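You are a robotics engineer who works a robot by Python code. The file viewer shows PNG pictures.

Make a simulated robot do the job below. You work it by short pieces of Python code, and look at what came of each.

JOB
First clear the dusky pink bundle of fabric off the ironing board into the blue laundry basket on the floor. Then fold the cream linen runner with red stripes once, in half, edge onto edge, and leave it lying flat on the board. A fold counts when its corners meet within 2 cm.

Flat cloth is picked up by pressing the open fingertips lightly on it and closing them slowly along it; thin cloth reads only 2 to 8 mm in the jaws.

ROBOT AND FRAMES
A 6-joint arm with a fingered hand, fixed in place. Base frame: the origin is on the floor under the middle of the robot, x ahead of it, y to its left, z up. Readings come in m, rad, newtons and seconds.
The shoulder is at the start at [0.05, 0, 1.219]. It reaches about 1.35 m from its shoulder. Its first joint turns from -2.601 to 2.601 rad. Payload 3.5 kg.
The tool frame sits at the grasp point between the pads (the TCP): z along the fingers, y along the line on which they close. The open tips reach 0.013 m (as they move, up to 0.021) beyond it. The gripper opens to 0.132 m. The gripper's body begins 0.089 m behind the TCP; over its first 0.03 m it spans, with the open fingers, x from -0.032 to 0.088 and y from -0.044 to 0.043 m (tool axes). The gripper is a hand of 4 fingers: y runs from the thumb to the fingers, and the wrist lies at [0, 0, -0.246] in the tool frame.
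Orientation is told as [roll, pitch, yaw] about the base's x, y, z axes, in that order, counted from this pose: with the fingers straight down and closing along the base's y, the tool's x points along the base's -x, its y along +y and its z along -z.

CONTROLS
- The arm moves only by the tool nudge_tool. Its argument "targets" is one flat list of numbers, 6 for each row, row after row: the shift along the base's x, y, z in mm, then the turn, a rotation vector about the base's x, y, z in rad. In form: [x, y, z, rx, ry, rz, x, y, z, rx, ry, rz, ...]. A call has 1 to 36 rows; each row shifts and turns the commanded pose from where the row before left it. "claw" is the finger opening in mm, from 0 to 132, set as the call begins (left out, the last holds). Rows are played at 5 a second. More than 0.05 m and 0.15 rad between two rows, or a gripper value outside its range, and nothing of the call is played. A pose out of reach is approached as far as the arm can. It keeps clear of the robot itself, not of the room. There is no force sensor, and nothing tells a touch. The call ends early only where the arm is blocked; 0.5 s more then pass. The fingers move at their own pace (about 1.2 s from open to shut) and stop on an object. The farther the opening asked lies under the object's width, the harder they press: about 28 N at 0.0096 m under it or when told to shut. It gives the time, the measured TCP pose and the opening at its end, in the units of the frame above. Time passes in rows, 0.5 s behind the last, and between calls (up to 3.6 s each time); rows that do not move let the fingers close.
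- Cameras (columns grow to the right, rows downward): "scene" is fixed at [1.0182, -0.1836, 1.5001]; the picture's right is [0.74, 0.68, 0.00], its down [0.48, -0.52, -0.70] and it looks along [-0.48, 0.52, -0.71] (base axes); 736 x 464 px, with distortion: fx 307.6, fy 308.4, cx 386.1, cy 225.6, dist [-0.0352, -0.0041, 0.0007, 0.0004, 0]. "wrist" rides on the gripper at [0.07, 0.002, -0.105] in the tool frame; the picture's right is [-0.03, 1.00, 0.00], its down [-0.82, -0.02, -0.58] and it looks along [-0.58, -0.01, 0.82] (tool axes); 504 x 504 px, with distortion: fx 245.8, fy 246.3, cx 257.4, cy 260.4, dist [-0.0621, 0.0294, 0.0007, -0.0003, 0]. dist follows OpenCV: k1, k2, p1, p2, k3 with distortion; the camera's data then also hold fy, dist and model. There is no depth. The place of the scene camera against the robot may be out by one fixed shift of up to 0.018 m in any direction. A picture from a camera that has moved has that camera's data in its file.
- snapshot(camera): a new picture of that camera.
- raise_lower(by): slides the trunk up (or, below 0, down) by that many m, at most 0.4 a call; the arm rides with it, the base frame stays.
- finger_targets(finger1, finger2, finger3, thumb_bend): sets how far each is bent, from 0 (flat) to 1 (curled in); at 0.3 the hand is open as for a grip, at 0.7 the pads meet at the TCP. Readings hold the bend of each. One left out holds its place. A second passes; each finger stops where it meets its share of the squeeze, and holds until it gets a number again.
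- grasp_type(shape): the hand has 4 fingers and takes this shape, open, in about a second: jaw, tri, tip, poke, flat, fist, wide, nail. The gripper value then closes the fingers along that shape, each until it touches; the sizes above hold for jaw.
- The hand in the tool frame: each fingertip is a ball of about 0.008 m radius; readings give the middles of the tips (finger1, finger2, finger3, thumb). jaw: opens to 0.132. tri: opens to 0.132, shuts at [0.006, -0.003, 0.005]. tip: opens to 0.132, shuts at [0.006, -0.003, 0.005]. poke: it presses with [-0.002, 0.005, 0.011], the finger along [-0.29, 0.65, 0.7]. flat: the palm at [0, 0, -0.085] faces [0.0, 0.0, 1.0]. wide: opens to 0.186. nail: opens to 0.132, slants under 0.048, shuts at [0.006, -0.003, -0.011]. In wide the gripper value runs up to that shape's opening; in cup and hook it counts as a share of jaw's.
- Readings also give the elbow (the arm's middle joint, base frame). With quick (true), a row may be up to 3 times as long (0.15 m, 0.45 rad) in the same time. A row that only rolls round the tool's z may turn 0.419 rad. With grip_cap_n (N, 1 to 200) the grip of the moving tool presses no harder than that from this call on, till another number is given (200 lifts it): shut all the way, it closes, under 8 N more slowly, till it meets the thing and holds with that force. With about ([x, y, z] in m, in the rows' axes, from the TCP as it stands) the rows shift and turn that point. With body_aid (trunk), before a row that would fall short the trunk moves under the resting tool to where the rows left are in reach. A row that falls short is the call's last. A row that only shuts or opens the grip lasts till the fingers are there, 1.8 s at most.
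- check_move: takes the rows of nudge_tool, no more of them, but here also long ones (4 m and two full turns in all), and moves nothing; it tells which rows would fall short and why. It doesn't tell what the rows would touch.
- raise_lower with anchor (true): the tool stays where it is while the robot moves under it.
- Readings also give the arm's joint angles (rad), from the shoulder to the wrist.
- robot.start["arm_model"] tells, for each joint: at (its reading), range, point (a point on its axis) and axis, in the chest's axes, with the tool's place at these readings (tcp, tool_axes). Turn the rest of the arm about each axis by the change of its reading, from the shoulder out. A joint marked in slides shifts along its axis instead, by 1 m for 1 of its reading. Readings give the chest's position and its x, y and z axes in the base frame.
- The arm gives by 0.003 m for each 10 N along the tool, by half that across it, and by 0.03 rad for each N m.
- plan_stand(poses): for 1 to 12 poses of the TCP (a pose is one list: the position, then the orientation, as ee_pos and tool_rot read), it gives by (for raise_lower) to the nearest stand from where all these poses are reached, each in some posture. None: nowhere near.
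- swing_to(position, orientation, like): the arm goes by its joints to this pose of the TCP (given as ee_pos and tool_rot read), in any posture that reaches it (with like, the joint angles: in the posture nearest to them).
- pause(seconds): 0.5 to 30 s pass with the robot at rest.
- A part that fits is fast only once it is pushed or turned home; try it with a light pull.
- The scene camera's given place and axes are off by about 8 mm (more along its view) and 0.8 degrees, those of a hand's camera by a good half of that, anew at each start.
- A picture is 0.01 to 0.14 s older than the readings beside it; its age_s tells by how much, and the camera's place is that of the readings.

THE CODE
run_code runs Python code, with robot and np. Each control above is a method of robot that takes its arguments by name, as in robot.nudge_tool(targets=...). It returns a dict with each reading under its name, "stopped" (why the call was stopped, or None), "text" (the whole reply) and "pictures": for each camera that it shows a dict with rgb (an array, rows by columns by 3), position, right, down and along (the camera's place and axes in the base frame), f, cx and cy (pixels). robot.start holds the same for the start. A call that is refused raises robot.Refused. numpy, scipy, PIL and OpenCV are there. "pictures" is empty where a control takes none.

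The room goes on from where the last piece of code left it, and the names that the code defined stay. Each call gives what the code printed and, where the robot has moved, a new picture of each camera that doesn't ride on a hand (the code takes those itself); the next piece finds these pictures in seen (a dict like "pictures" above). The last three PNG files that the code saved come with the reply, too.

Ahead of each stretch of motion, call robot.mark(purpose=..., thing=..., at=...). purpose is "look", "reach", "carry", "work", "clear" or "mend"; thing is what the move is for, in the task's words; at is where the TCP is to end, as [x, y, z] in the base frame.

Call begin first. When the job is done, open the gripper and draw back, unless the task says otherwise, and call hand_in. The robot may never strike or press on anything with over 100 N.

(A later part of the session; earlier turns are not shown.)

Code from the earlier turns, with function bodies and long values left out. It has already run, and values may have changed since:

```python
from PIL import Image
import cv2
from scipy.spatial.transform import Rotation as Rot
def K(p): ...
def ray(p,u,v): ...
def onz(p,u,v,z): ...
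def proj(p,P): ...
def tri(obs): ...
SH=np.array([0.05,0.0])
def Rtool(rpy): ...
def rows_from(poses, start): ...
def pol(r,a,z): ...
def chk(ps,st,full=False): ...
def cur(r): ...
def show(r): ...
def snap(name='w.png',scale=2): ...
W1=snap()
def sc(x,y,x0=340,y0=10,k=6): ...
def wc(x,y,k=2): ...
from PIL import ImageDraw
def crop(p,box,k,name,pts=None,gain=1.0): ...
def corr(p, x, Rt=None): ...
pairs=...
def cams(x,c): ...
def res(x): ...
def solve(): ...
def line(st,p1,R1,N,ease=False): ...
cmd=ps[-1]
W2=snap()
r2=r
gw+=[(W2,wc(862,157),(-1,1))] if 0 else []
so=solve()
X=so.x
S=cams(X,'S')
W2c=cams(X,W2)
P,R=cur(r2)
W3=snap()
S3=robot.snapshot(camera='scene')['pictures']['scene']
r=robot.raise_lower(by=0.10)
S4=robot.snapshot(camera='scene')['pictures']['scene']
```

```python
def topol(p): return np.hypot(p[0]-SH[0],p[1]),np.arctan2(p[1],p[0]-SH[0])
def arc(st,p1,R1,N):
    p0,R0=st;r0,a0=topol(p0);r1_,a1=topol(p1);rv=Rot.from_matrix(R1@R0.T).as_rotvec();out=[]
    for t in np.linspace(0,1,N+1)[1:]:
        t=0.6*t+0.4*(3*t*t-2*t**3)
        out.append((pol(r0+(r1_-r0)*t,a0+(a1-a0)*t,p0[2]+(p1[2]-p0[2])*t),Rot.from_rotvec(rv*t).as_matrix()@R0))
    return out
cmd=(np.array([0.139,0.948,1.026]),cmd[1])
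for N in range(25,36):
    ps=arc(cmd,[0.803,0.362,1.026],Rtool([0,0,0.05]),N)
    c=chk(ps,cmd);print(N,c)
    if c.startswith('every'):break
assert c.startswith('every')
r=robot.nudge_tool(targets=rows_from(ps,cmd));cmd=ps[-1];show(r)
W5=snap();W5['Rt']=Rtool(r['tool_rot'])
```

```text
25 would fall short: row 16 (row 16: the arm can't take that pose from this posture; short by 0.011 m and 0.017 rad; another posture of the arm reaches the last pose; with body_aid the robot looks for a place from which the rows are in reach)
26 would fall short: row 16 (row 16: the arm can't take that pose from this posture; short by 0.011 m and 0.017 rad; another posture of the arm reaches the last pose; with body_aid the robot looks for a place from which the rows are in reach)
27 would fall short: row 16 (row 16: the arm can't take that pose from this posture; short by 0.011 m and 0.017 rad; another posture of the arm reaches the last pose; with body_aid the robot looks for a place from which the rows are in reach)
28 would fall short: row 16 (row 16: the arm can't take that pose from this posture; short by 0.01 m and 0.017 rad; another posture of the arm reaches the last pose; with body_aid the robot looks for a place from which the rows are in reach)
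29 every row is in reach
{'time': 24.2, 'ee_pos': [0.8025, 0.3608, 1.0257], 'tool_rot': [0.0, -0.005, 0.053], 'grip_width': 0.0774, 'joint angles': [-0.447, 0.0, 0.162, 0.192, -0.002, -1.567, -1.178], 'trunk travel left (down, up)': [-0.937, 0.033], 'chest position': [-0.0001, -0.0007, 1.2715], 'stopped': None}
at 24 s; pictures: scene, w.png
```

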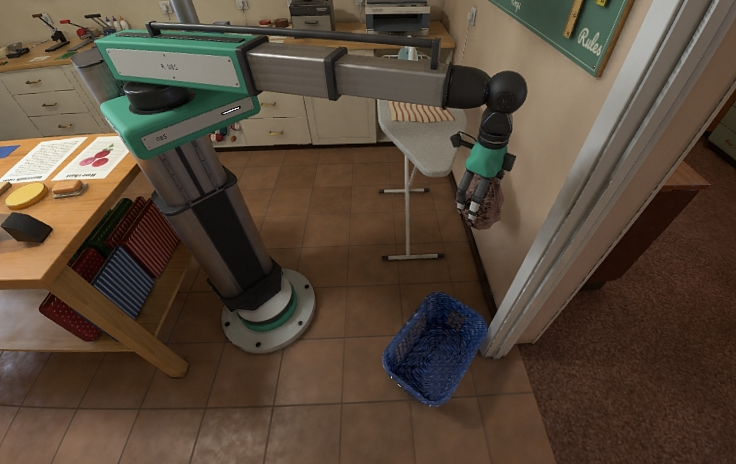

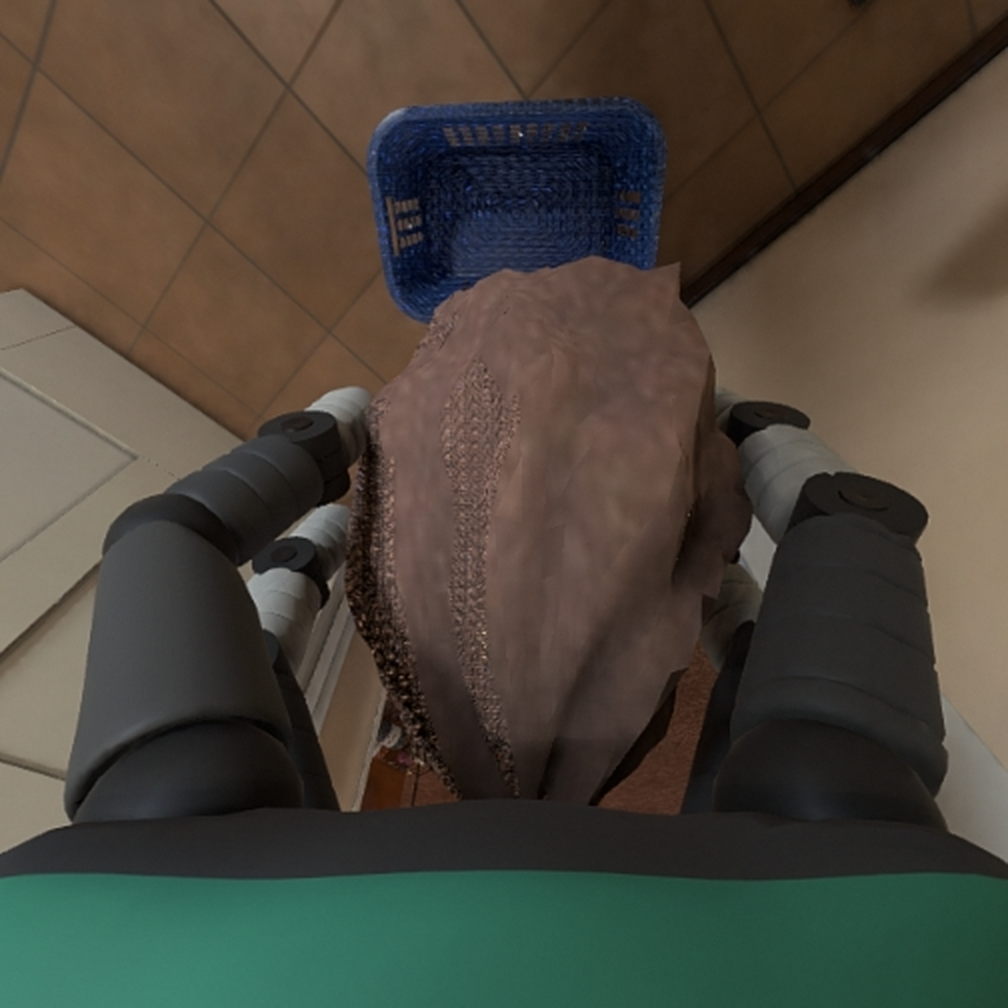

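```python
W5c=cams(X,W5)
print(tri([(S,*sc(322,200,320,320,5)),(W5c,*wc(384,122))]))
print(tri([(S,*sc(940,663,250,160,5)),(W5c,*wc(652,108))]))
for z in (0.2,0.24):
    rim=[onz(W5c,*wc(*b),z)[:2] for b in [(520,104),(378,200),(660,200),(400,308)]]
    print(z,rim)
rim=[onz(W5c,*wc(*b),0.22)[:2] for b in [(520,104),(378,200),(660,200)]]
assert rim[0][0]<0.69 and abs((rim[1][1]+rim[2][1])/2-0.362)<0.03
r=robot.raise_lower(by=-0.4);show(r)
r=robot.raise_lower(by=-0.25);show(r)
W6=snap();W6['Rt']=Rtool(r['tool_rot'])
```

```text
(array([0.6796, 0.1607, 0.2055]), [array([-1.1, -0.5]), array([0.8, 2. ])])
(array([0.6527, 0.5599, 0.2159]), [array([-2.2, -0.5]), array([0.9, 4.2])])
0.2 [array([0.6458, 0.3617]), array([0.7758, 0.137 ]), array([0.757 , 0.5944]), array([0.9428, 0.1581])]
0.24 [array([0.6495, 0.3614]), array([0.774 , 0.1464]), array([0.756 , 0.5843]), array([0.9338, 0.1666])]
{'time': 29.4, 'ee_pos': [0.8037, 0.3604, 0.6267], 'tool_rot': [-0.002, -0.005, 0.053], 'grip_width': 0.0775, 'joint angles': [-0.447, 0.0, 0.162, 0.192, -0.003, -1.567, -1.178], 'trunk travel left (down, up)': [-0.537, 0.433], 'chest position': [-0.0001, 0.0008, 0.8727], 'stopped': None}
{'time': 32.8, 'ee_pos': [0.8041, 0.3603, 0.3754], 'tool_rot': [-0.002, -0.005, 0.053], 'grip_width': 0.0775, 'joint angles': [-0.447, 0.0, 0.162, 0.192, -0.003, -1.567, -1.178], 'trunk travel left (down, up)': [-0.287, 0.683], 'chest position': [0.001, -0.0006, 0.6226], 'stopped': None}
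at 33 s; pictures: scene, w.png
```

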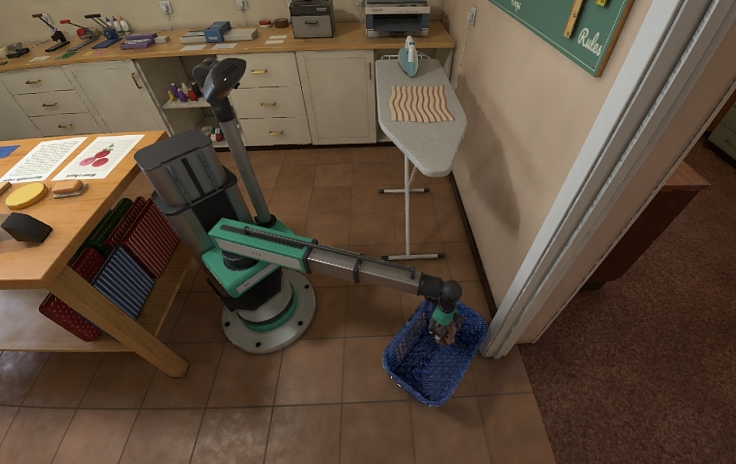

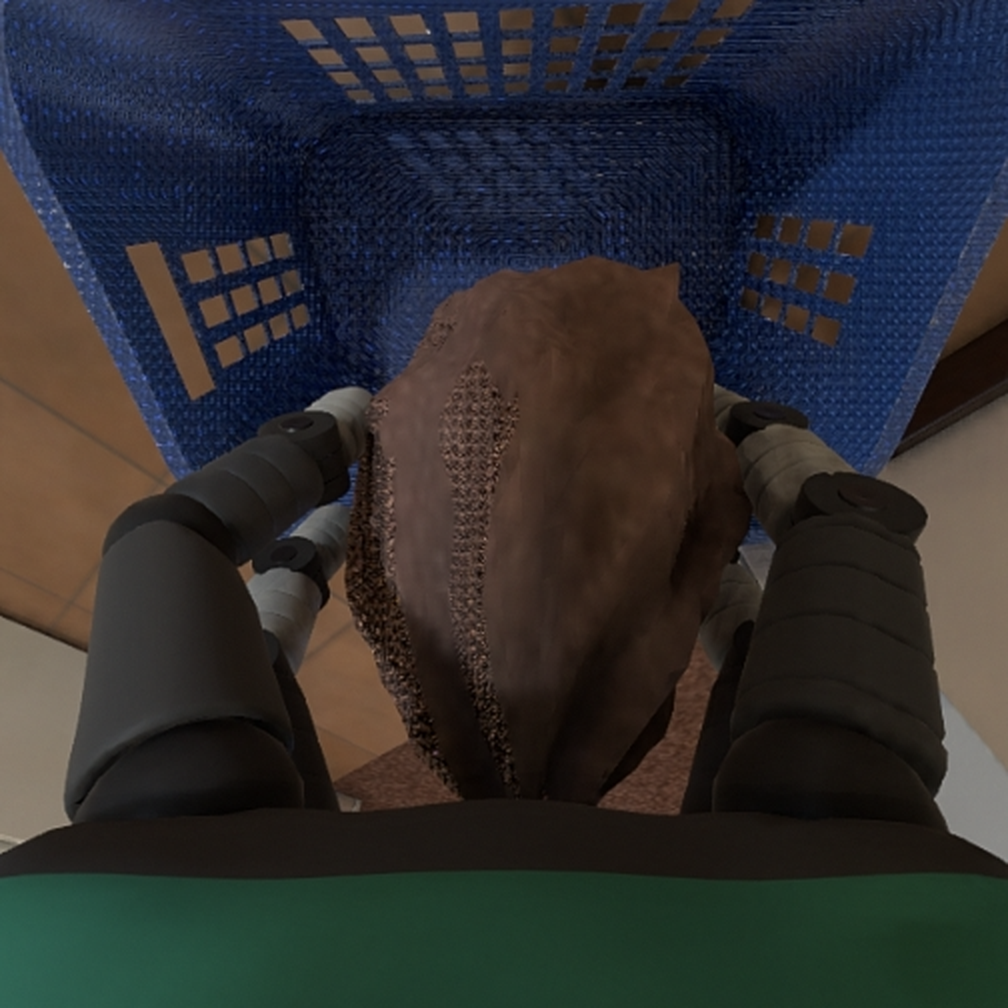

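```python
W6c=cams(X,W6)
for z in (0.2,0.22,0.24,0.26,0.28):
    print(z,onz(W6c,*wc(85,312),z)[:2],onz(W5c,*wc(373,215),z)[:2],onz(W6c,*wc(950,342),z)[:2],onz(W5c,*wc(662,215),z)[:2])
zs=np.linspace(0.15,0.32,35)
e=[abs((onz(W6c,*wc(950,342),z)[1]-onz(W6c,*wc(85,312),z)[1])-(onz(W5c,*wc(662,215),z)[1]-onz(W5c,*wc(373,215),z)[1])) for z in zs]
zr=zs[np.argmin(e)];print('rim',zr)
assert zr<0.265
r=robot.raise_lower(by=-0.265);show(r)
W7=snap('a.png')
if r['stopped'] is None:
    robot.mark(purpose='clear',thing='dusky pink bundle of fabric',at=[0.804,0.36,0.51])
    r=robot.nudge_tool(targets=[0,0,0,0,0,0],claw=175);show(r)
    W8=snap()
```

```text
0.2 [0.8062 0.118 ] [0.7973 0.1264] [0.8013 0.6128] [0.7778 0.602 ]
0.22 [0.8012 0.1348] [0.7959 0.1313] [0.7966 0.5949] [0.7769 0.5968]
0.24 [0.7962 0.1516] [0.7946 0.1362] [0.7919 0.577 ] [0.7759 0.5915]
0.26 [0.7911 0.1684] [0.7932 0.1411] [0.7872 0.559 ] [0.7749 0.5863]
0.28 [0.7861 0.1851] [0.7918 0.146 ] [0.7825 0.5411] [0.774 0.581]
rim 0.215
{'time': 36.4, 'ee_pos': [0.8049, 0.3606, 0.1112], 'tool_rot': [-0.002, -0.005, 0.053], 'grip_width': 0.0766, 'joint angles': [-0.447, 0.0, 0.162, 0.192, -0.003, -1.567, -1.178], 'trunk travel left (down, up)': [-0.022, 0.948], 'chest position': [-0.0003, -0.0002, 0.3574], 'stopped': None}
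{'time': 38.5, 'ee_pos': [0.8037, 0.3606, 0.1104], 'tool_rot': [-0.002, -0.005, 0.053], 'grip_width': 0.1755, 'joint angles': [-0.447, 0.0, 0.162, 0.192, -0.003, -1.567, -1.178], 'trunk travel left (down, up)': [-0.022, 0.948], 'chest position': [-0.0005, -0.0001, 0.3574], 'stopped': None}
at 38 s; pictures: scene, a.png, w.png
```

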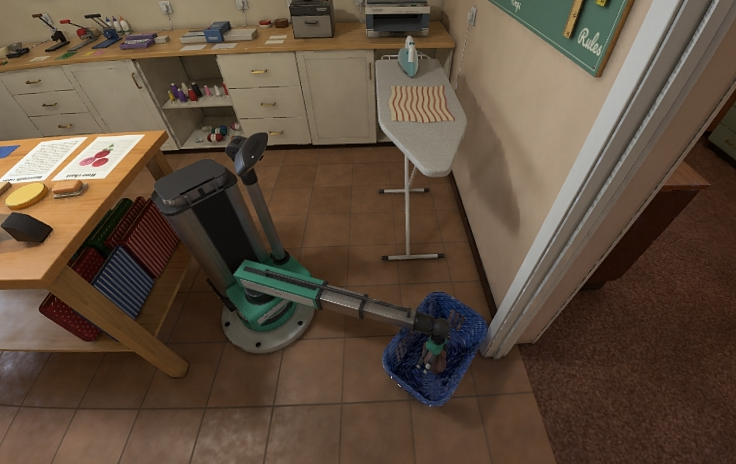

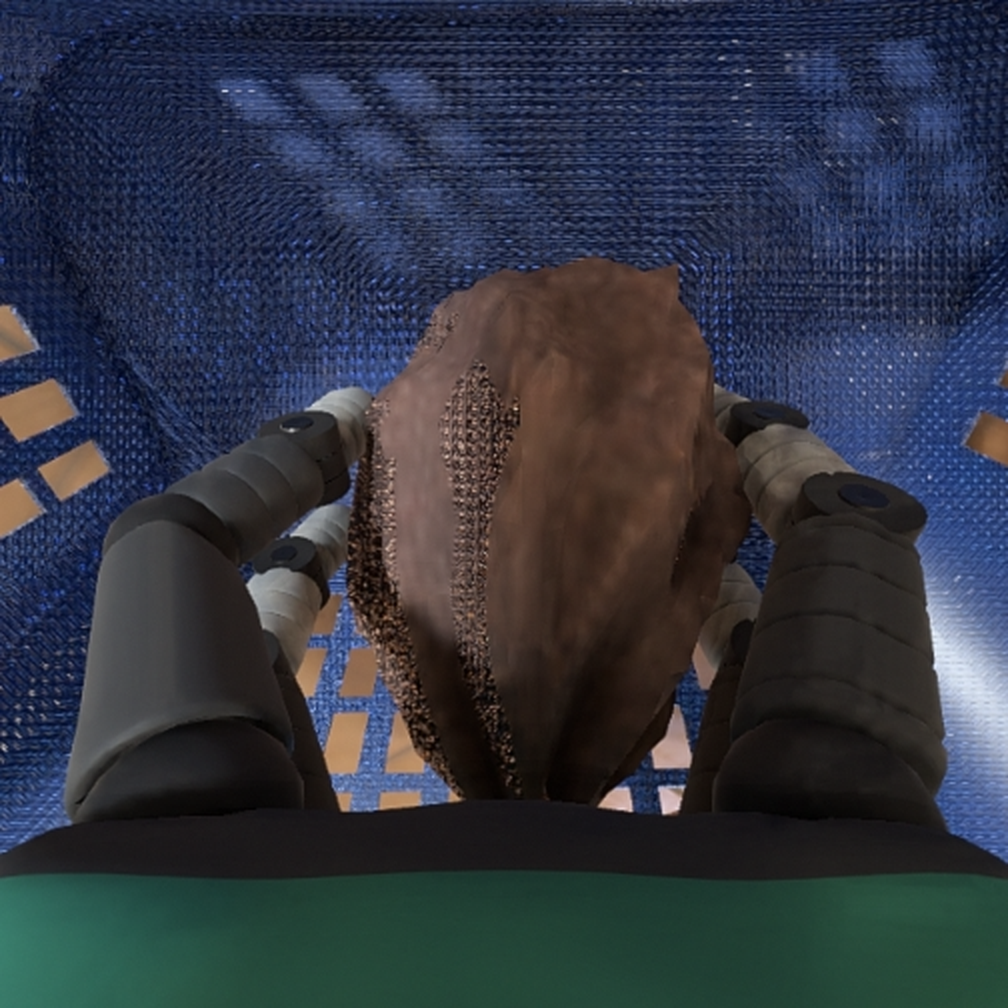

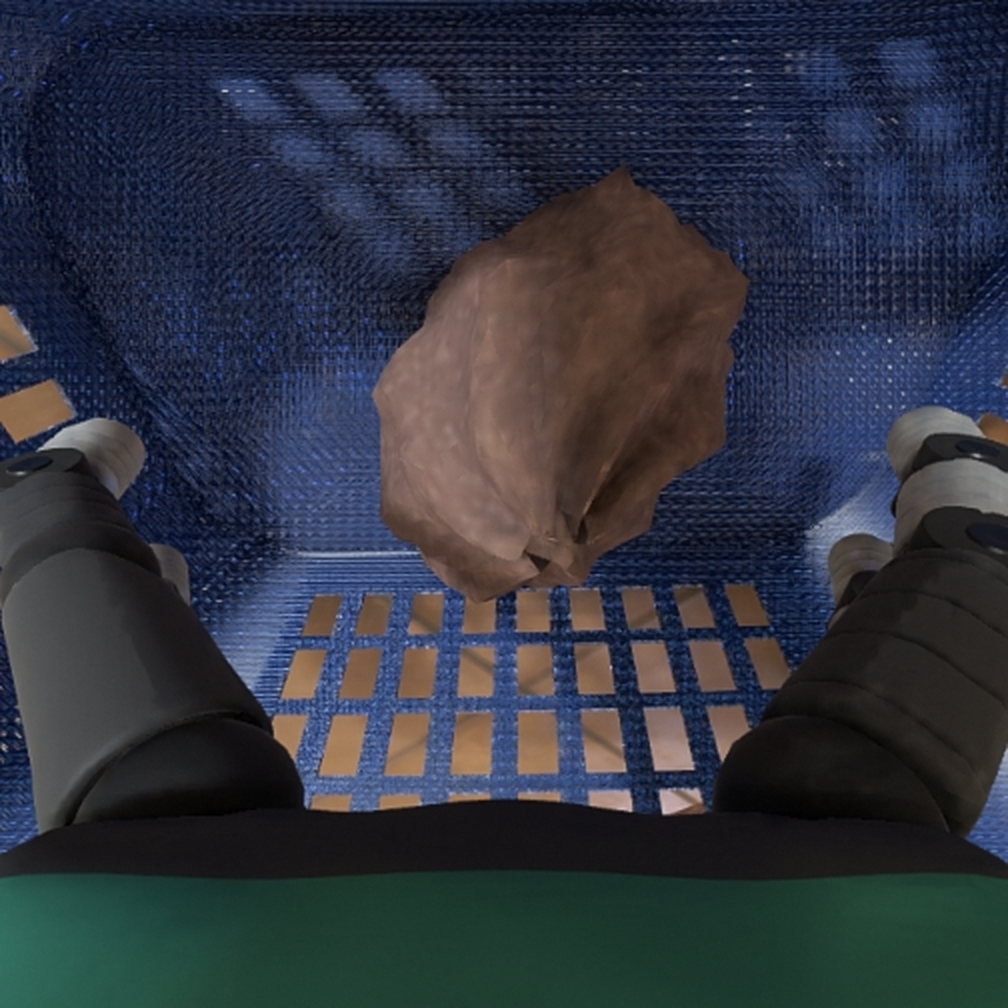

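```python
ZB=0.878
EU=np.array([-0.7071,0.7071,0]);EV=np.array([0.7071,0.7071,0])
def uv(P): P=np.array(P);return np.array([P[:2]@EU[:2],P[:2]@EV[:2]])
def xy(u,v,z=ZB): return u*EU+v*EV+np.array([0,0,z])
U0,U1,V0,V1=0.22,0.88,0.56,1.06
def ortho(c,z=ZB,k=1600,box=None):
    u0,u1,v0,v1=box or (U0,U1,V0,V1)
    us=u1-(np.arange(int((u1-u0)*k))+.5)/k;vs=v0+(np.arange(int((v1-v0)*k))+.5)/k
    VV,UU=np.meshgrid(vs,us)
    P=UU[...,None]*EU+VV[...,None]*EV+np.array([0,0,z])
    Pc=P.reshape(-1,3)-c['position'];C=np.stack([Pc@c['right'],Pc@c['down'],Pc@c['along']],1)
    x=C[:,0]/C[:,2];y=C[:,1]/C[:,2];rr=x*x+y*y;k1,k2,p1,p2,k3=c['dist']
    f=1+k1*rr+k2*rr*rr
    mx=(x*f+2*p1*x*y+p2*(rr+2*x*x))*c['f']+c['cx'];my=(y*f+p1*(rr+2*y*y)+2*p2*x*y)*c['fy']+c['cy']
    bad=(C[:,2]<0.01)|(rr>3);mx[bad]=-10
    o=cv2.remap(c['rgb'],mx.reshape(UU.shape).astype('f4'),my.reshape(UU.shape).astype('f4'),cv2.INTER_CUBIC)
    i=Image.fromarray(np.clip(o*1.25,0,255).astype('u1'));d=ImageDraw.Draw(i)
    for u in np.arange(np.ceil(u0*20)/20,u1,0.05):
        d.text((2,(u1-u)*k-5),'%.2f'%u,fill=(0,255,255))
        for v in np.arange(np.ceil(v0*20)/20,v1,0.05):
            X_,Y_=(v-v0)*k,(u1-u)*k;d.line([X_-3,Y_,X_+3,Y_],fill=(0,255,255));d.line([X_,Y_-3,X_,Y_+3],fill=(0,255,255))
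    for v in np.arange(np.ceil(v0*20)/20,v1,0.05): d.text(((v-v0)*k-10,2),'%.2f'%v,fill=(0,255,255))
    return i
def scene():
    return corr(robot.snapshot(camera='scene')['pictures']['scene'],X[:6])
Sa=scene()
ortho(Sa).save('a.png');ortho(cams(X,W1)).save('b.png');ortho(cams(X,W2)).save('c.png')
for q in X[16:].reshape(-1,3): print(uv(q),topol(q))
```

```text
[0.3459 0.6641] (np.float64(0.7353104316673594), np.float64(1.330461782432561))
[0.7113 0.6829] (np.float64(0.9882993957223872), np.float64(1.641749534585147))
[0.7069 0.9484] (np.float64(1.1767469277628855), np.float64(1.4679663309174293))
[0.3463 0.6866] (np.float64(0.7548426821264147), np.float64(1.3154775560138035))
[0.3283 0.7925] (np.float64(0.8399353325496633), np.float64(1.2332183146390978))
[0.8   0.799] (np.float64(1.1318480352815992), np.float64(1.6156319153933505))
[0.5775 0.7653] (np.float64(0.9531380973802009), np.float64(1.4837940714624893))
at 38 s; pictures: a.png, b.png, c.png
```

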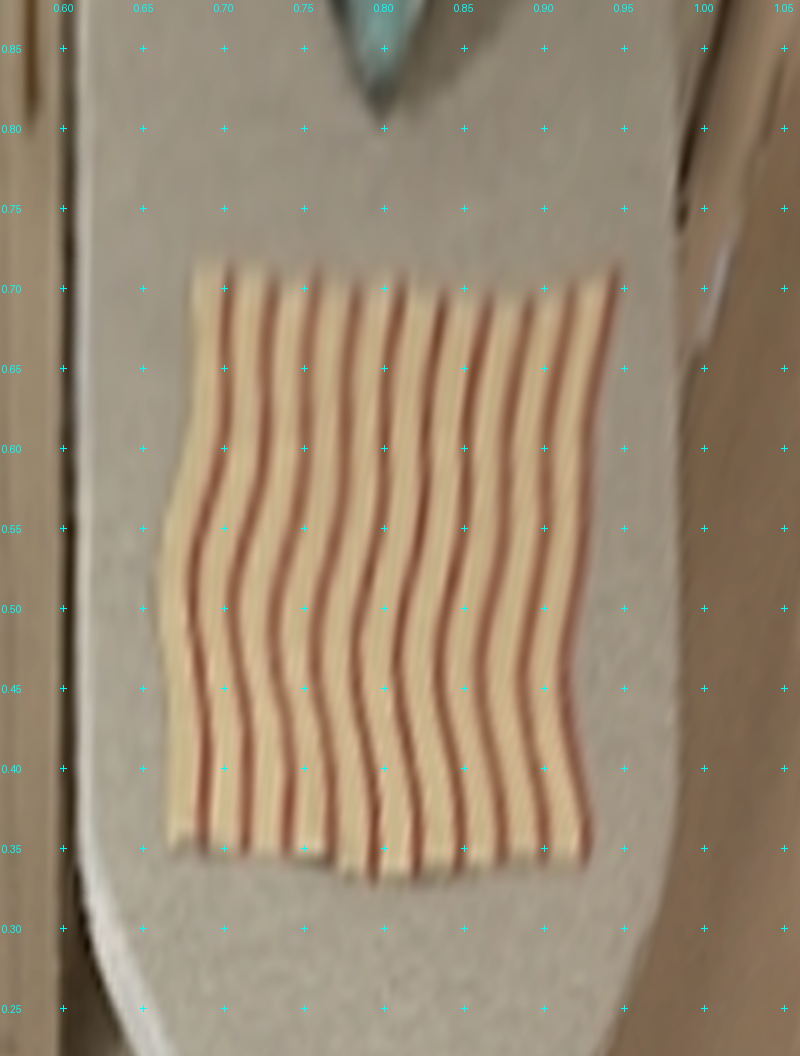

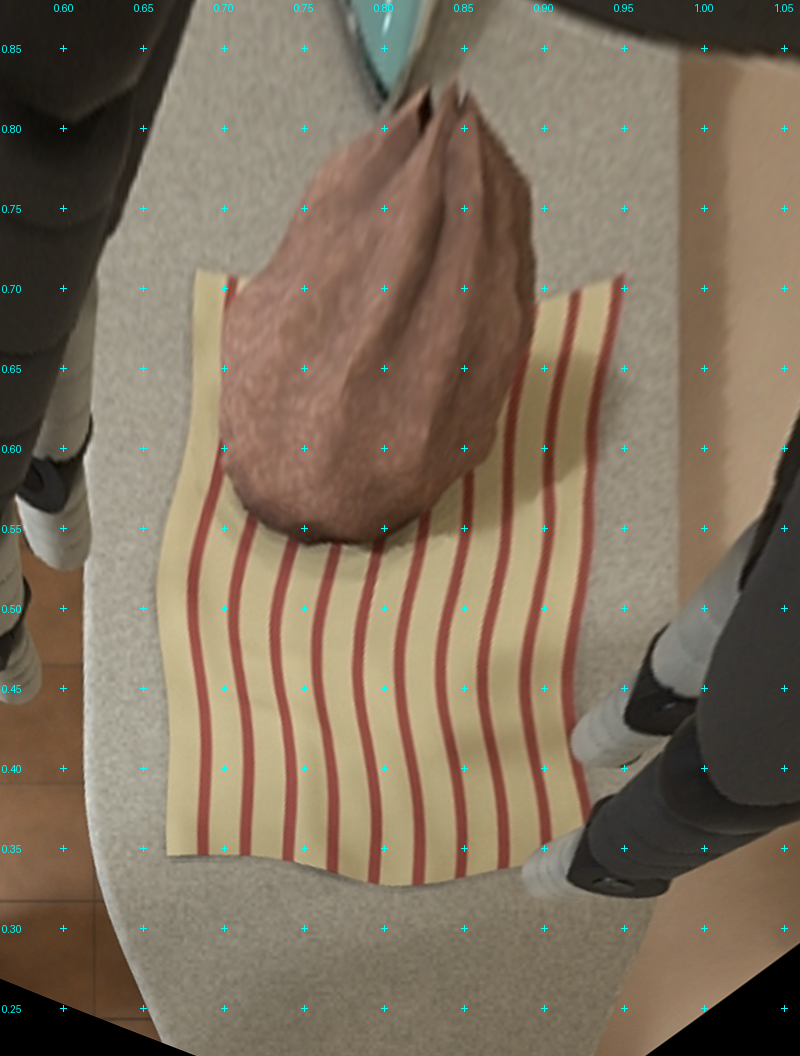

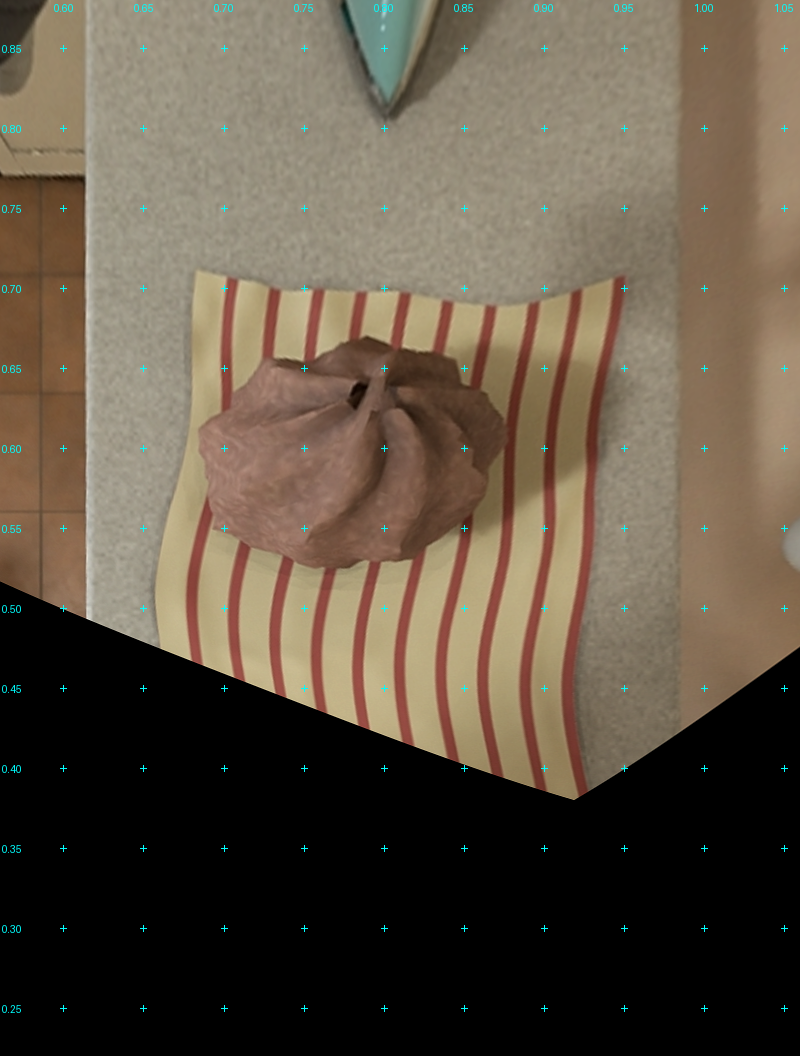

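```python
crop(W2,(170,210,370,300),6,'a.png',None,1.3)
crop(W1,(110,130,350,270),5,'b.png',None,1.3)
crop(W3,(0,0,504,260),2,'c.png',None,1.3)
```

```text
at 38 s; pictures: a.png, b.png, c.png
```

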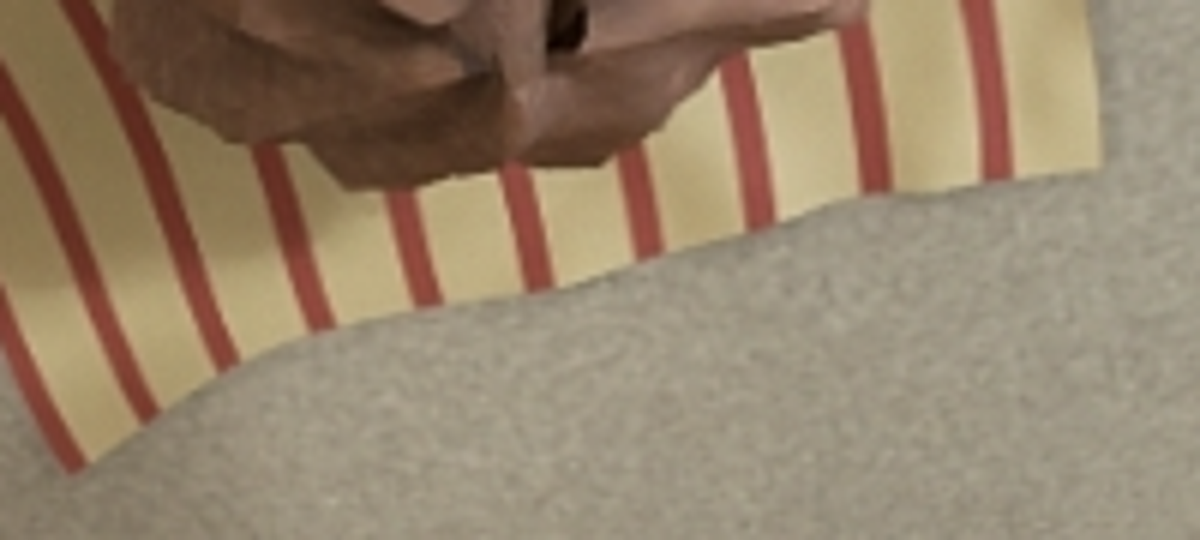

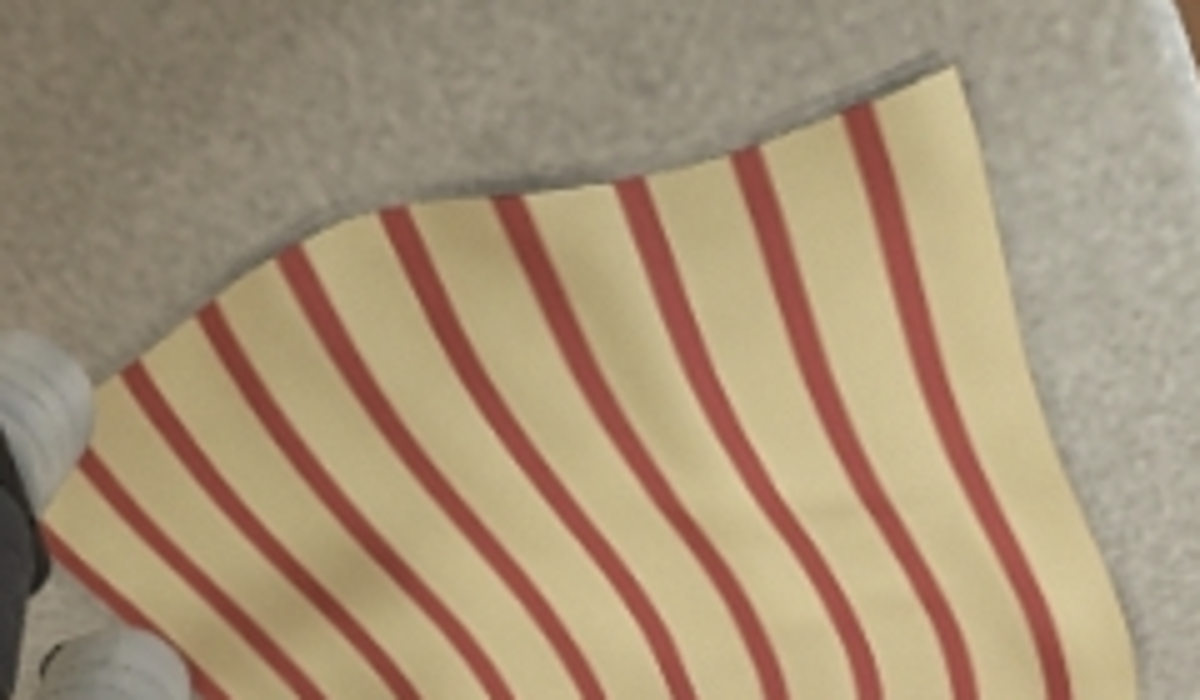

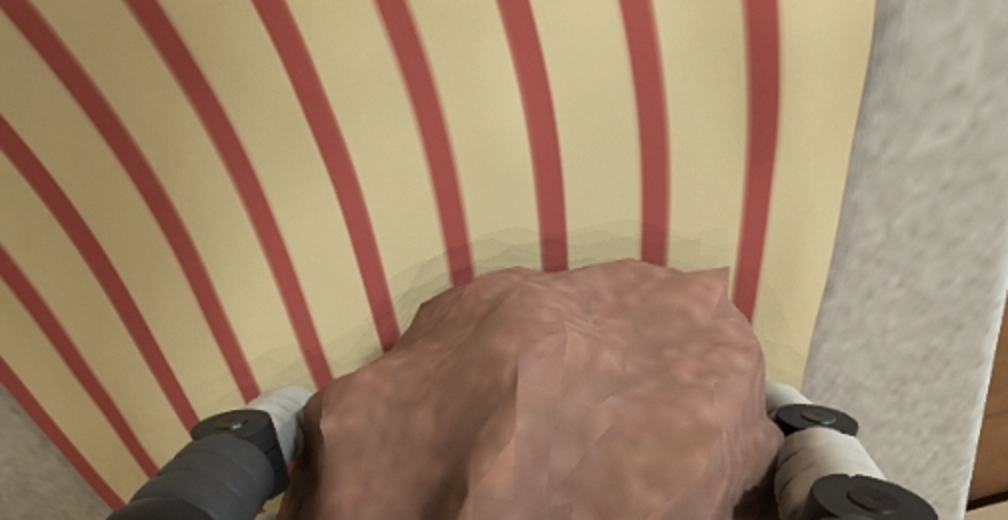

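```python
r=robot.raise_lower(by=0.4);show(r)
YAW=0.745
PK=xy(0.665,0.816,0.965)
robot.mark(purpose='reach',thing='cream linen runner with red stripes',at=[float(PK[0]),float(PK[1]),0.896])
r=robot.raise_lower(by=0.228);show(r)
r=robot.raise_lower(by=0.227);show(r)
z=r['ee_pos'][2];assert z>0.955
cmd=(np.array([0.803,0.362,z]),cmd[1]);PK[2]=z
for N in range(27,37):
    ps=arc(cmd,PK,Rtool([0,0,YAW]),N)
    c=chk(ps,cmd);print(N,c)
    if c.startswith('every'):break
assert c.startswith('every')
r=robot.nudge_tool(targets=rows_from(ps,cmd),claw=42,grip_cap_n=200);cmd=ps[-1];show(r);print(r['fingertips'],r['bend'],uv(r['ee_pos']))
def wsnap(name='w.png'):
    p=snap(name);p['Rt']=Rtool(r['tool_rot']);p['r']=r;return p
W9=wsnap()
ortho(cams(X,W9)).save('a.png')
```

```text
{'time': 43.5, 'ee_pos': [0.8038, 0.3594, 0.5094], 'tool_rot': [-0.002, -0.005, 0.053], 'grip_width': 0.1741, 'joint angles': [-0.447, 0.0, 0.162, 0.192, -0.003, -1.567, -1.178], 'trunk travel left (down, up)': [-0.422, 0.548], 'chest position': [0.0011, 0.0006, 0.7566], 'stopped': None}
{'time': 46.6, 'ee_pos': [0.804, 0.3607, 0.74], 'tool_rot': [-0.002, -0.005, 0.053], 'grip_width': 0.1741, 'joint angles': [-0.447, 0.0, 0.162, 0.192, -0.003, -1.567, -1.178], 'trunk travel left (down, up)': [-0.65, 0.32], 'chest position': [0.0008, 0.0, 0.9864], 'stopped': None}
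{'time': 49.6, 'ee_pos': [0.8037, 0.36, 0.9645], 'tool_rot': [-0.002, -0.005, 0.053], 'grip_width': 0.1741, 'joint angles': [-0.447, 0.0, 0.162, 0.192, -0.003, -1.567, -1.178], 'trunk travel left (down, up)': [-0.877, 0.093], 'chest position': [-0.002, 0.0008, 1.2112], 'stopped': None}
27 would fall short: row 16 (row 16: the arm can't take that pose from this posture; short by 0.012 m and 0.0 rad; another posture of the arm reaches the last pose; with body_aid the robot looks for a place from which the rows are in reach)
28 would fall short: row 16 (row 16: the arm can't take that pose from this posture; short by 0.011 m and 0.0 rad; another posture of the arm reaches the last pose; with body_aid the robot looks for a place from which the rows are in reach)
29 would fall short: row 16 (row 16: the arm can't take that pose from this posture; short by 0.011 m and 0.0 rad; another posture of the arm reaches the last pose; with body_aid the robot looks for a place from which the rows are in reach)
30 would fall short: row 16 (row 16: the arm can't take that pose from this posture; short by 0.01 m and 0.0 rad; another posture of the arm reaches the last pose; with body_aid the robot looks for a place from which the rows are in reach)
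31 would fall short: row 16 (row 16: the arm can't take that pose from this posture; short by 0.01 m and 0.0 rad; another posture of the arm reaches the last pose; with body_aid the robot looks for a place from which the rows are in reach)
32 every row is in reach
{'time': 52.7, 'ee_pos': [0.6693, 0.6671, 0.9663], 'tool_rot': [-0.002, -0.003, 0.298], 'grip_width': 0.0402, 'joint angles': [-0.824, 0.0, 0.202, 0.229, -0.003, -1.571, -1.045], 'trunk travel left (down, up)': [-0.877, 0.093], 'chest position': [0.0004, 0.0004, 1.2121], 'stopped': None}
[[0.0181, 0.0279, 0.0048], [-0.0178, 0.0278, 0.0059], [-0.0178, -0.0282, 0.005], [0.0183, -0.0282, 0.0048]] [0.58, 0.58, 0.58, 0.58] [-0.0016  0.945 ]
at 53 s; pictures: scene, w.png, a.png
```

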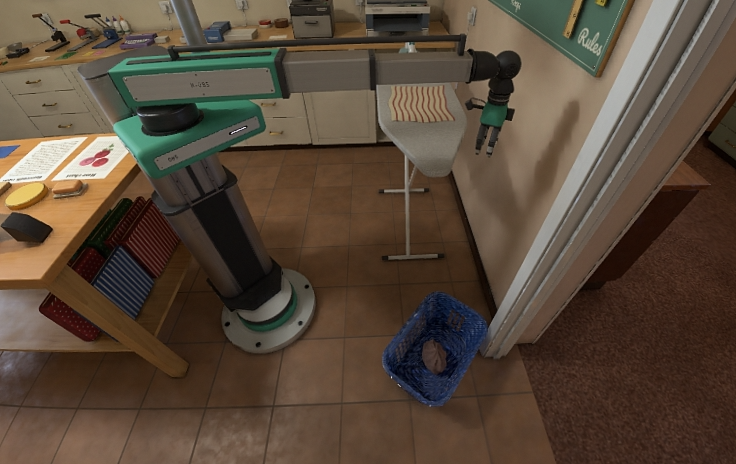

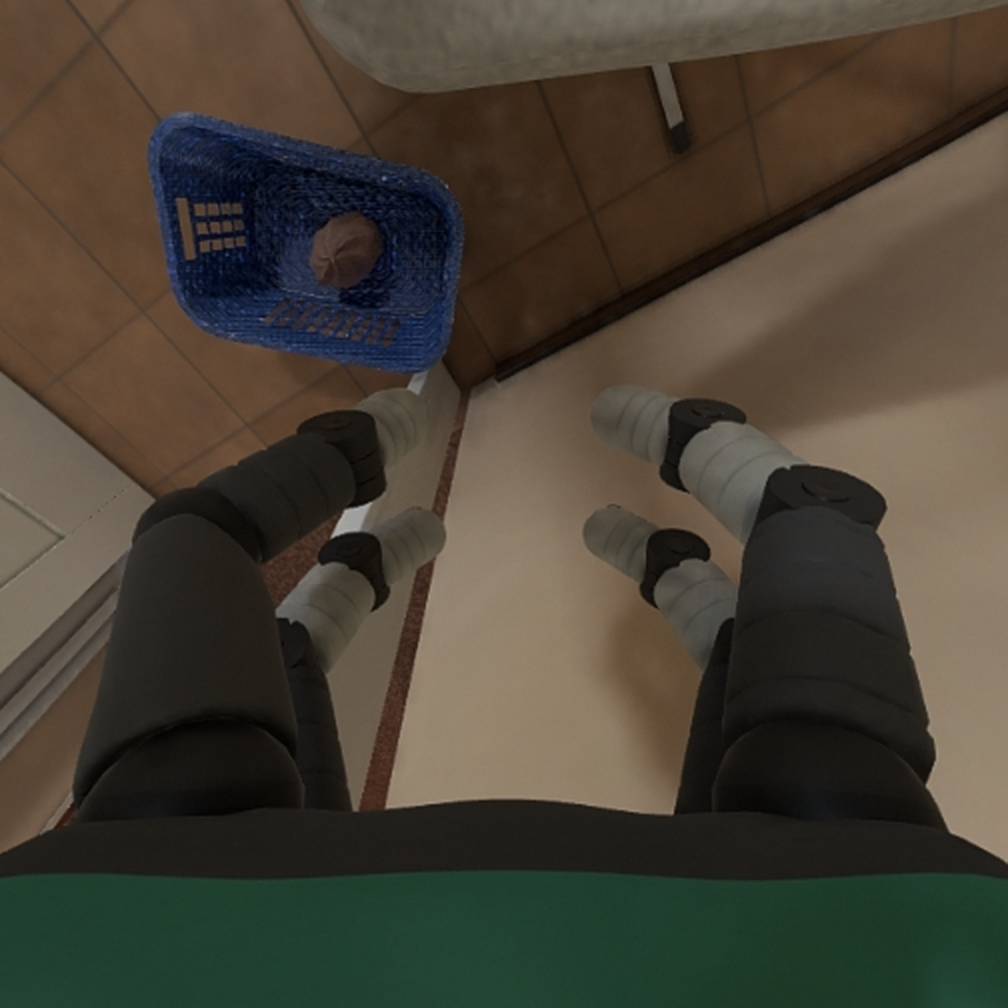

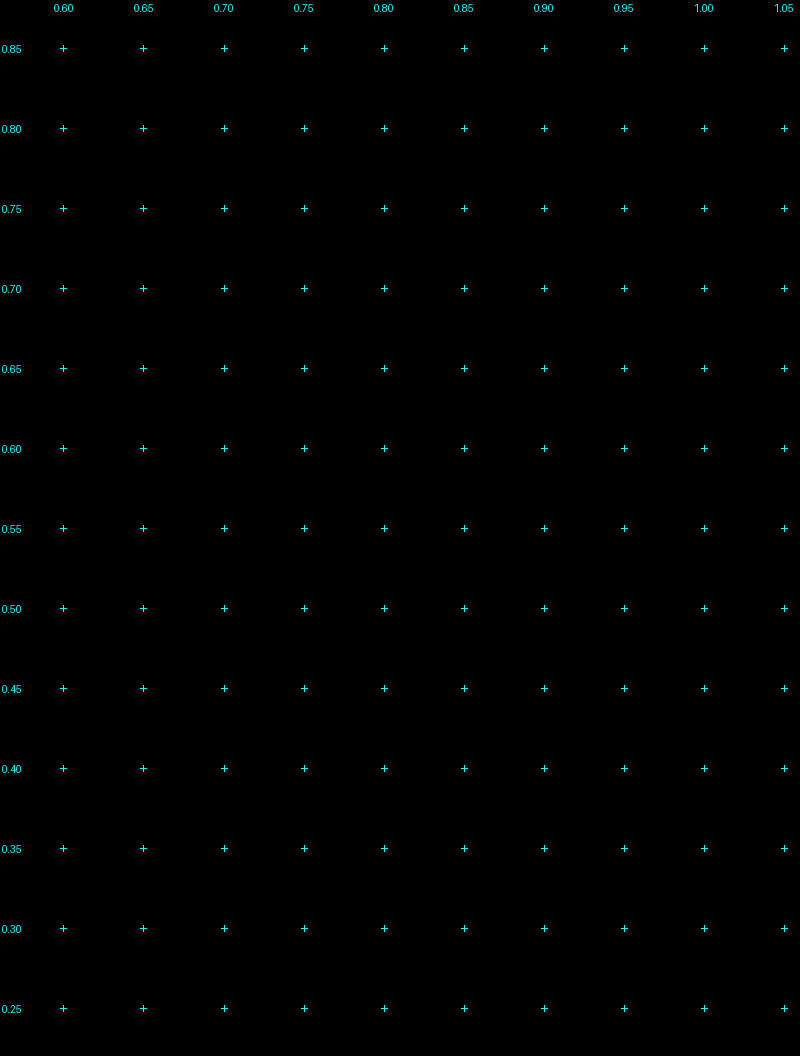

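```python
print(r['text'])
for i in (10,11,12,13,14): print(i+1,ps[i][0],np.linalg.norm(ps[i][0]-ps[i-1][0]))
```

```text
time: 52.7
ee_pos: [0.6693, 0.6671, 0.9663]
tool_rot: [-0.002, -0.003, 0.298]
grip_width: 0.0402
shape: wide
bend: [0.58, 0.58, 0.58, 0.58]
fingertips: [[0.0181, 0.0279, 0.0048], [-0.0178, 0.0278, 0.0059], [-0.0178, -0.0282, 0.005], [0.0183, -0.0282, 0.0048]]
joint angles: [-0.824, 0.0, 0.202, 0.229, -0.003, -1.571, -1.045]
elbow: [0.6015, 0.597, 1.2098]
out of reach, approached as far as the arm can: row 13 (row 13: the arm can't take that pose from this posture; short by 0.036 m and 0.017 rad)
joints allow a turn about the tool's z of: [4.014, -1.92]
trunk travel left (down, up): [-0.877, 0.093]
chest position: [0.0004, 0.0004, 1.2121]
chest axes: [[1.0, 0.0001, 0.0], [-0.0001, 1.0, 0.0], [0.0, 0.0, 1.0]]
11 [0.6884 0.6383 0.9645] 0.03471194333933438
12 [0.6686 0.668  0.9645] 0.03571808718648788
13 [0.6471 0.6976 0.9645] 0.036594888404520666
14 [0.6239 0.7269 0.9645] 0.037337857947998924
15 [0.5992 0.7557 0.9645] 0.03794233444263355
at 53 s; pictures: none, as the robot has not moved
```

```python
cmd=(np.array([0.6686,0.668,0.9655]),Rtool([0,0,0.298]));PK[2]=0.9655
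for N in range(18,30):
    ps=line(cmd,PK,Rtool([0,0,YAW]),N,True)
    c=chk(ps,cmd);print(N,c)
    if c.startswith('every'):break
assert c.startswith('every')
r=robot.nudge_tool(targets=rows_from(ps,cmd));cmd=ps[-1];print(r['text'],uv(r['ee_pos']))
W9=wsnap()
ortho(cams(X,W9)).save('a.png')
```

```text
18 would fall short: row 8, 16 (row 8: the arm can't take that pose from this posture; short by 0.012 m and 0.0 rad; no clear posture reaches the last pose from here; with body_aid the robot looks for a place from which the rows are in reach)
19 would fall short: row 8, 16 (row 8: the arm can't take that pose from this posture; short by 0.022 m and 0.017 rad; no clear posture reaches the last pose from here; with body_aid the robot looks for a place from which the rows are in reach)
20 would fall short: row 8, 16 (row 8: the arm can't take that pose from this posture; short by 0.021 m and 0.017 rad; no clear posture reaches the last pose from here; with body_aid the robot looks for a place from which the rows are in reach)
21 would fall short: row 8, 16 (row 8: the arm can't take that pose from this posture; short by 0.02 m and 0.017 rad; no clear posture reaches the last pose from here; with body_aid the robot looks for a place from which the rows are in reach)
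22 would fall short: row 8, 16 (row 8: the arm can't take that pose from this posture; short by 0.025 m and 0.017 rad; no clear posture reaches the last pose from here; with body_aid the robot looks for a place from which the rows are in reach)
23 would fall short: row 8, 16 (row 8: the arm can't take that pose from this posture; short by 0.023 m and 0.017 rad; no clear posture reaches the last pose from here; with body_aid the robot looks for a place from which the rows are in reach)
24 would fall short: row 8, 16 (row 8: the arm can't take that pose from this posture; short by 0.022 m and 0.017 rad; no clear posture reaches the last pose from here; with body_aid the robot looks for a place from which the rows are in reach)
25 would fall short: row 8, 16 (row 8: the arm can't take that pose from this posture; short by 0.021 m and 0.017 rad; no clear posture reaches the last pose from here; with body_aid the robot looks for a place from which the rows are in reach)
26 would fall short: row 8, 16 (row 8: the arm can't take that pose from this posture; short by 0.02 m and 0.017 rad; no clear posture reaches the last pose from here; with body_aid the robot looks for a place from which the rows are in reach)
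27 would fall short: row 8 (row 8: the arm can't take that pose from this posture; short by 0.019 m and 0.017 rad; no clear posture reaches the last pose from here; with body_aid the robot looks for a place from which the rows are in reach)
28 would fall short: row 8 (row 8: the arm can't take that pose from this posture; short by 0.018 m and 0.017 rad; no clear posture reaches the last pose from here; with body_aid the robot looks for a place from which the rows are in reach)
29 would fall short: row 8 (row 8: the arm can't take that pose from this posture; short by 0.017 m and 0.017 rad; no clear posture reaches the last pose from here; with body_aid the robot looks for a place from which the rows are in reach)
Traceback (most recent call last):
  File "code25", line 6, in <module>
    assert c.startswith('every')
           ~~~~~~~~~~~~^^^^^^^^^
AssertionError
at 53 s; pictures: scene
```

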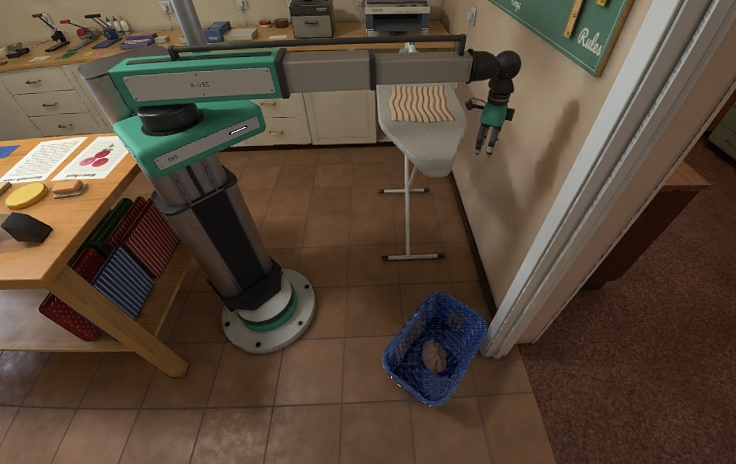

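```python
print(robot.check_move(targets=[0,0,0,0,0,0])['text'])
for dz in (-3,-2,-1.5,-1,-0.5,0,0.5,1,1.5,2,3):
    ps=line(cmd,PK,Rtool([0,0,YAW]),20,True)
    rows=rows_from(ps,cmd);rows[2]+=dz
    print(dz,robot.check_move(targets=rows)['text'].split('\n')[0][:190])
```

```text
every row is in reach
fingertips at the last pose, as now bent (base frame): [[0.643, 0.688, 0.964], [0.677, 0.699, 0.963], [0.694, 0.645, 0.964], [0.659, 0.634, 0.964]]
-3 every row is in reach
-2 would fall short: row 14 (row 14: the arm can't take that pose from this posture; short by 0.01 m and 0.0 rad; another posture of the arm reaches the last pose; with body_aid the robot looks
-1.5 would fall short: row 14 (row 14: the arm can't take that pose from this posture; short by 0.03 m and 0.017 rad; no clear posture reaches the last pose from here; with body_aid the robot loo
-1 would fall short: row 13 (row 13: the arm can't take that pose from this posture; short by 0.021 m and 0.017 rad; no clear posture reaches the last pose from here; with body_aid the robot lo
-0.5 would fall short: row 12 (row 12: the arm can't take that pose from this posture; short by 0.011 m and 0.0 rad; no clear posture reaches the last pose from here; with body_aid the robot look
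0 would fall short: row 8, 16 (row 8: the arm can't take that pose from this posture; short by 0.021 m and 0.017 rad; no clear posture reaches the last pose from here; with body_aid the robot 
0.5 would fall short: row 4, 16 (row 4: the arm can't take that pose from this posture; short by 0.032 m and 0.017 rad; no clear posture reaches the last pose from here; with body_aid the robot 
1 would fall short: row 2, 14 (row 2: the arm can't take that pose from this posture; short by 0.025 m and 0.017 rad; no clear posture reaches the last pose from here; with body_aid the robot 
1.5 would fall short: row 1, 14 (row 1: the arm can't take that pose from this posture; short by 0.01 m and 0.0 rad; no clear posture reaches the last pose from here; with body_aid the robot loo
2 would fall short: row 1, 14 (row 1: the arm can't take that pose from this posture; short by 0.01 m and 0.0 rad; no clear posture reaches the last pose from here; with body_aid the robot loo
3 would fall short: row 1, 14 (row 1: the arm can't take that pose from this posture; short by 0.011 m and 0.0 rad; no clear posture reaches the last pose from here; with body_aid the robot lo
at 53 s; pictures: scene
```

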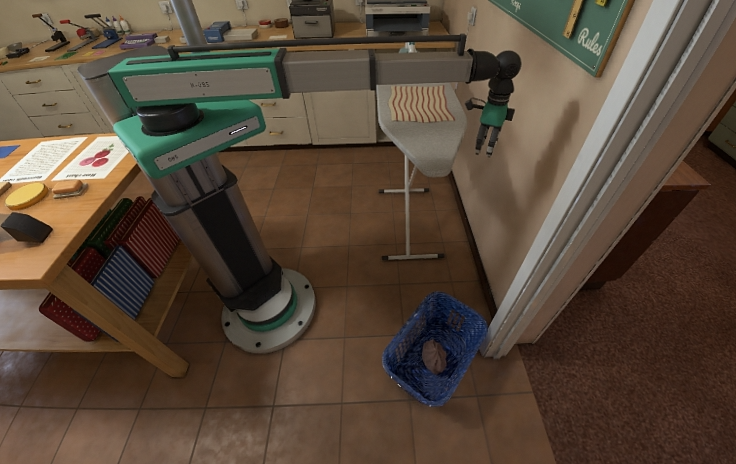

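```python
for dz in (-2.5,-3,-3.5,-4,-4.5,-5,-5.5,-6,-7,-8):
    o=[]
    for N in (18,20,24):
        ps=line(cmd,PK,Rtool([0,0,YAW]),N,True)
        rows=rows_from(ps,cmd);rows[2]+=dz
        o.append(robot.check_move(targets=rows)['text'].split('\n')[0][:32])
    print(dz,o)
for dz in np.arange(-9,4,1.0): print(dz,robot.check_move(targets=[0,0,float(dz),0,0,0])['text'].replace('\n',' ')[:150])
```

```text
-2.5 ['would fall short: row 16 (row 16', 'would fall short: row 16 (row 16', 'would fall short: row 16 (row 16']
-3 ['every row is in reach', 'every row is in reach', 'every row is in reach']
-3.5 ['every row is in reach', 'every row is in reach', 'every row is in reach']
-4 ['would fall short: row 1, 14 (row', 'would fall short: row 1, 14 (row', 'would fall short: row 1, 14 (row']
-4.5 ['would fall short: row 1, 14 (row', 'would fall short: row 1, 14 (row', 'would fall short: row 1, 14 (row']
-5 ['would fall short: row 1, 14 (row', 'would fall short: row 1, 14 (row', 'would fall short: row 1, 14 (row']
-5.5 ['would fall short: row 1, 14 (row', 'would fall short: row 1, 14 (row', 'would fall short: row 1, 14 (row']
-6 ['would fall short: row 1, 14 (row', 'would fall short: row 1, 14 (row', 'would fall short: row 1, 14 (row']
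-7 ['would fall short: row 1, 14 (row', 'would fall short: row 1, 14 (row', 'would fall short: row 1, 14 (row']
-8 ['would fall short: row 1, 14 (row', 'would fall short: row 1, 14 (row', 'would fall short: row 1, 14 (row']
-9.0 would fall short: row 1 (row 1: the arm can't take that pose from this posture; short by 0.008 m and 0.0 rad; no clear posture reaches the last pose f
-8.0 would fall short: row 1 (row 1: the arm can't take that pose from this posture; short by 0.007 m and 0.0 rad; no clear posture reaches the last pose f
-7.0 would fall short: row 1 (row 1: the arm can't take that pose from this posture; short by 0.006 m and 0.0 rad; no clear posture reaches the last pose f
-6.0 would fall short: row 1 (row 1: the arm can't take that pose from this posture; short by 0.005 m and 0.0 rad; no clear posture reaches the last pose f
-5.0 would fall short: row 1 (row 1: the arm can't take that pose from this posture; short by 0.004 m and 0.0 rad; no clear posture reaches the last pose f
-4.0 every row is in reach fingertips at the last pose, as now bent (base frame): [[0.643, 0.688, 0.96], [0.677, 0.699, 0.959], [0.694, 0.645, 0.96], [0.65
-3.0 every row is in reach fingertips at the last pose, as now bent (base frame): [[0.643, 0.688, 0.961], [0.677, 0.699, 0.96], [0.694, 0.645, 0.961], [0.6
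-2.0 every row is in reach fingertips at the last pose, as now bent (base frame): [[0.643, 0.688, 0.962], [0.677, 0.699, 0.961], [0.694, 0.645, 0.962], [0.
-1.0 every row is in reach fingertips at the last pose, as now bent (base frame): [[0.643, 0.688, 0.963], [0.677, 0.699, 0.962], [0.694, 0.645, 0.963], [0.
0.0 every row is in reach fingertips at the last pose, as now bent (base frame): [[0.643, 0.688, 0.964], [0.677, 0.699, 0.963], [0.694, 0.645, 0.964], [0.
1.0 every row is in reach fingertips at the last pose, as now bent (base frame): [[0.643, 0.688, 0.965], [0.677, 0.699, 0.964], [0.694, 0.645, 0.965], [0.
2.0 would fall short: row 1 (row 1: the arm can't take that pose from this posture; short by 0.003 m and 0.0 rad; no clear posture reaches the last pose f
3.0 would fall short: row 1 (row 1: the arm can't take that pose from this posture; short by 0.004 m and 0.0 rad; no clear posture reaches the last pose f
at 53 s; pictures: scene
```

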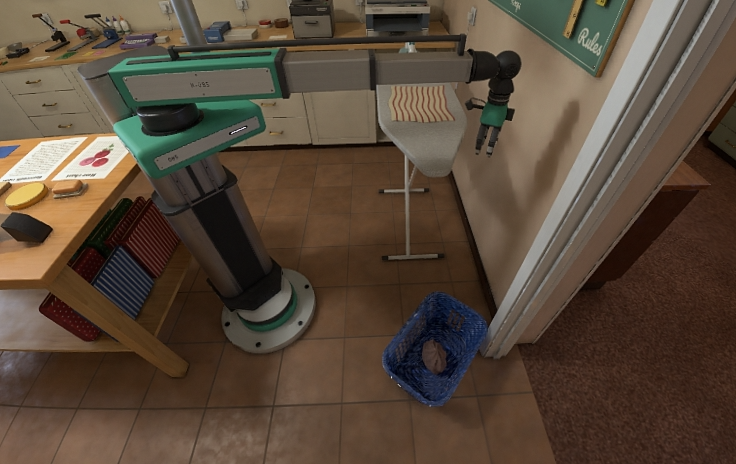

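```python
def ok(rows): return robot.check_move(targets=[float(x) for x in rows])['text'].startswith('every')
def ramp(rows,d0,d1):
    a=np.array(rows).reshape(-1,6).copy();L=np.linalg.norm(a[:,:2],axis=1);
    a[0,2]+=d0;a[:,2]+=(d1-d0)*(L/L.sum() if L.sum()>0 else 0);return [float(x) for x in a.ravel()]
for name,tg in [('PK',PK),('near',xy(0.33,0.80,PK[2])),('mid',xy(0.5,0.80,PK[2])),('in',xy(0.0,0.65,PK[2])),('NL',xy(0.35,0.66,PK[2]))]:
    ps=line(cmd,tg,Rtool([0,0,YAW]),20,True);rows=rows_from(ps,cmd)
    print(name,[float(d) for d in np.arange(-11,5,1.0) if ok(ramp(rows,-1.3,d))])
```

```text
PK [-6.0, -5.0, -4.0]
near [-5.0, -4.0, -3.0]
mid [-6.0, -5.0, -4.0, -3.0]
in [-5.0, -4.0, -3.0]
NL [-6.0, -5.0, -4.0, -3.0]
at 53 s; pictures: scene
```

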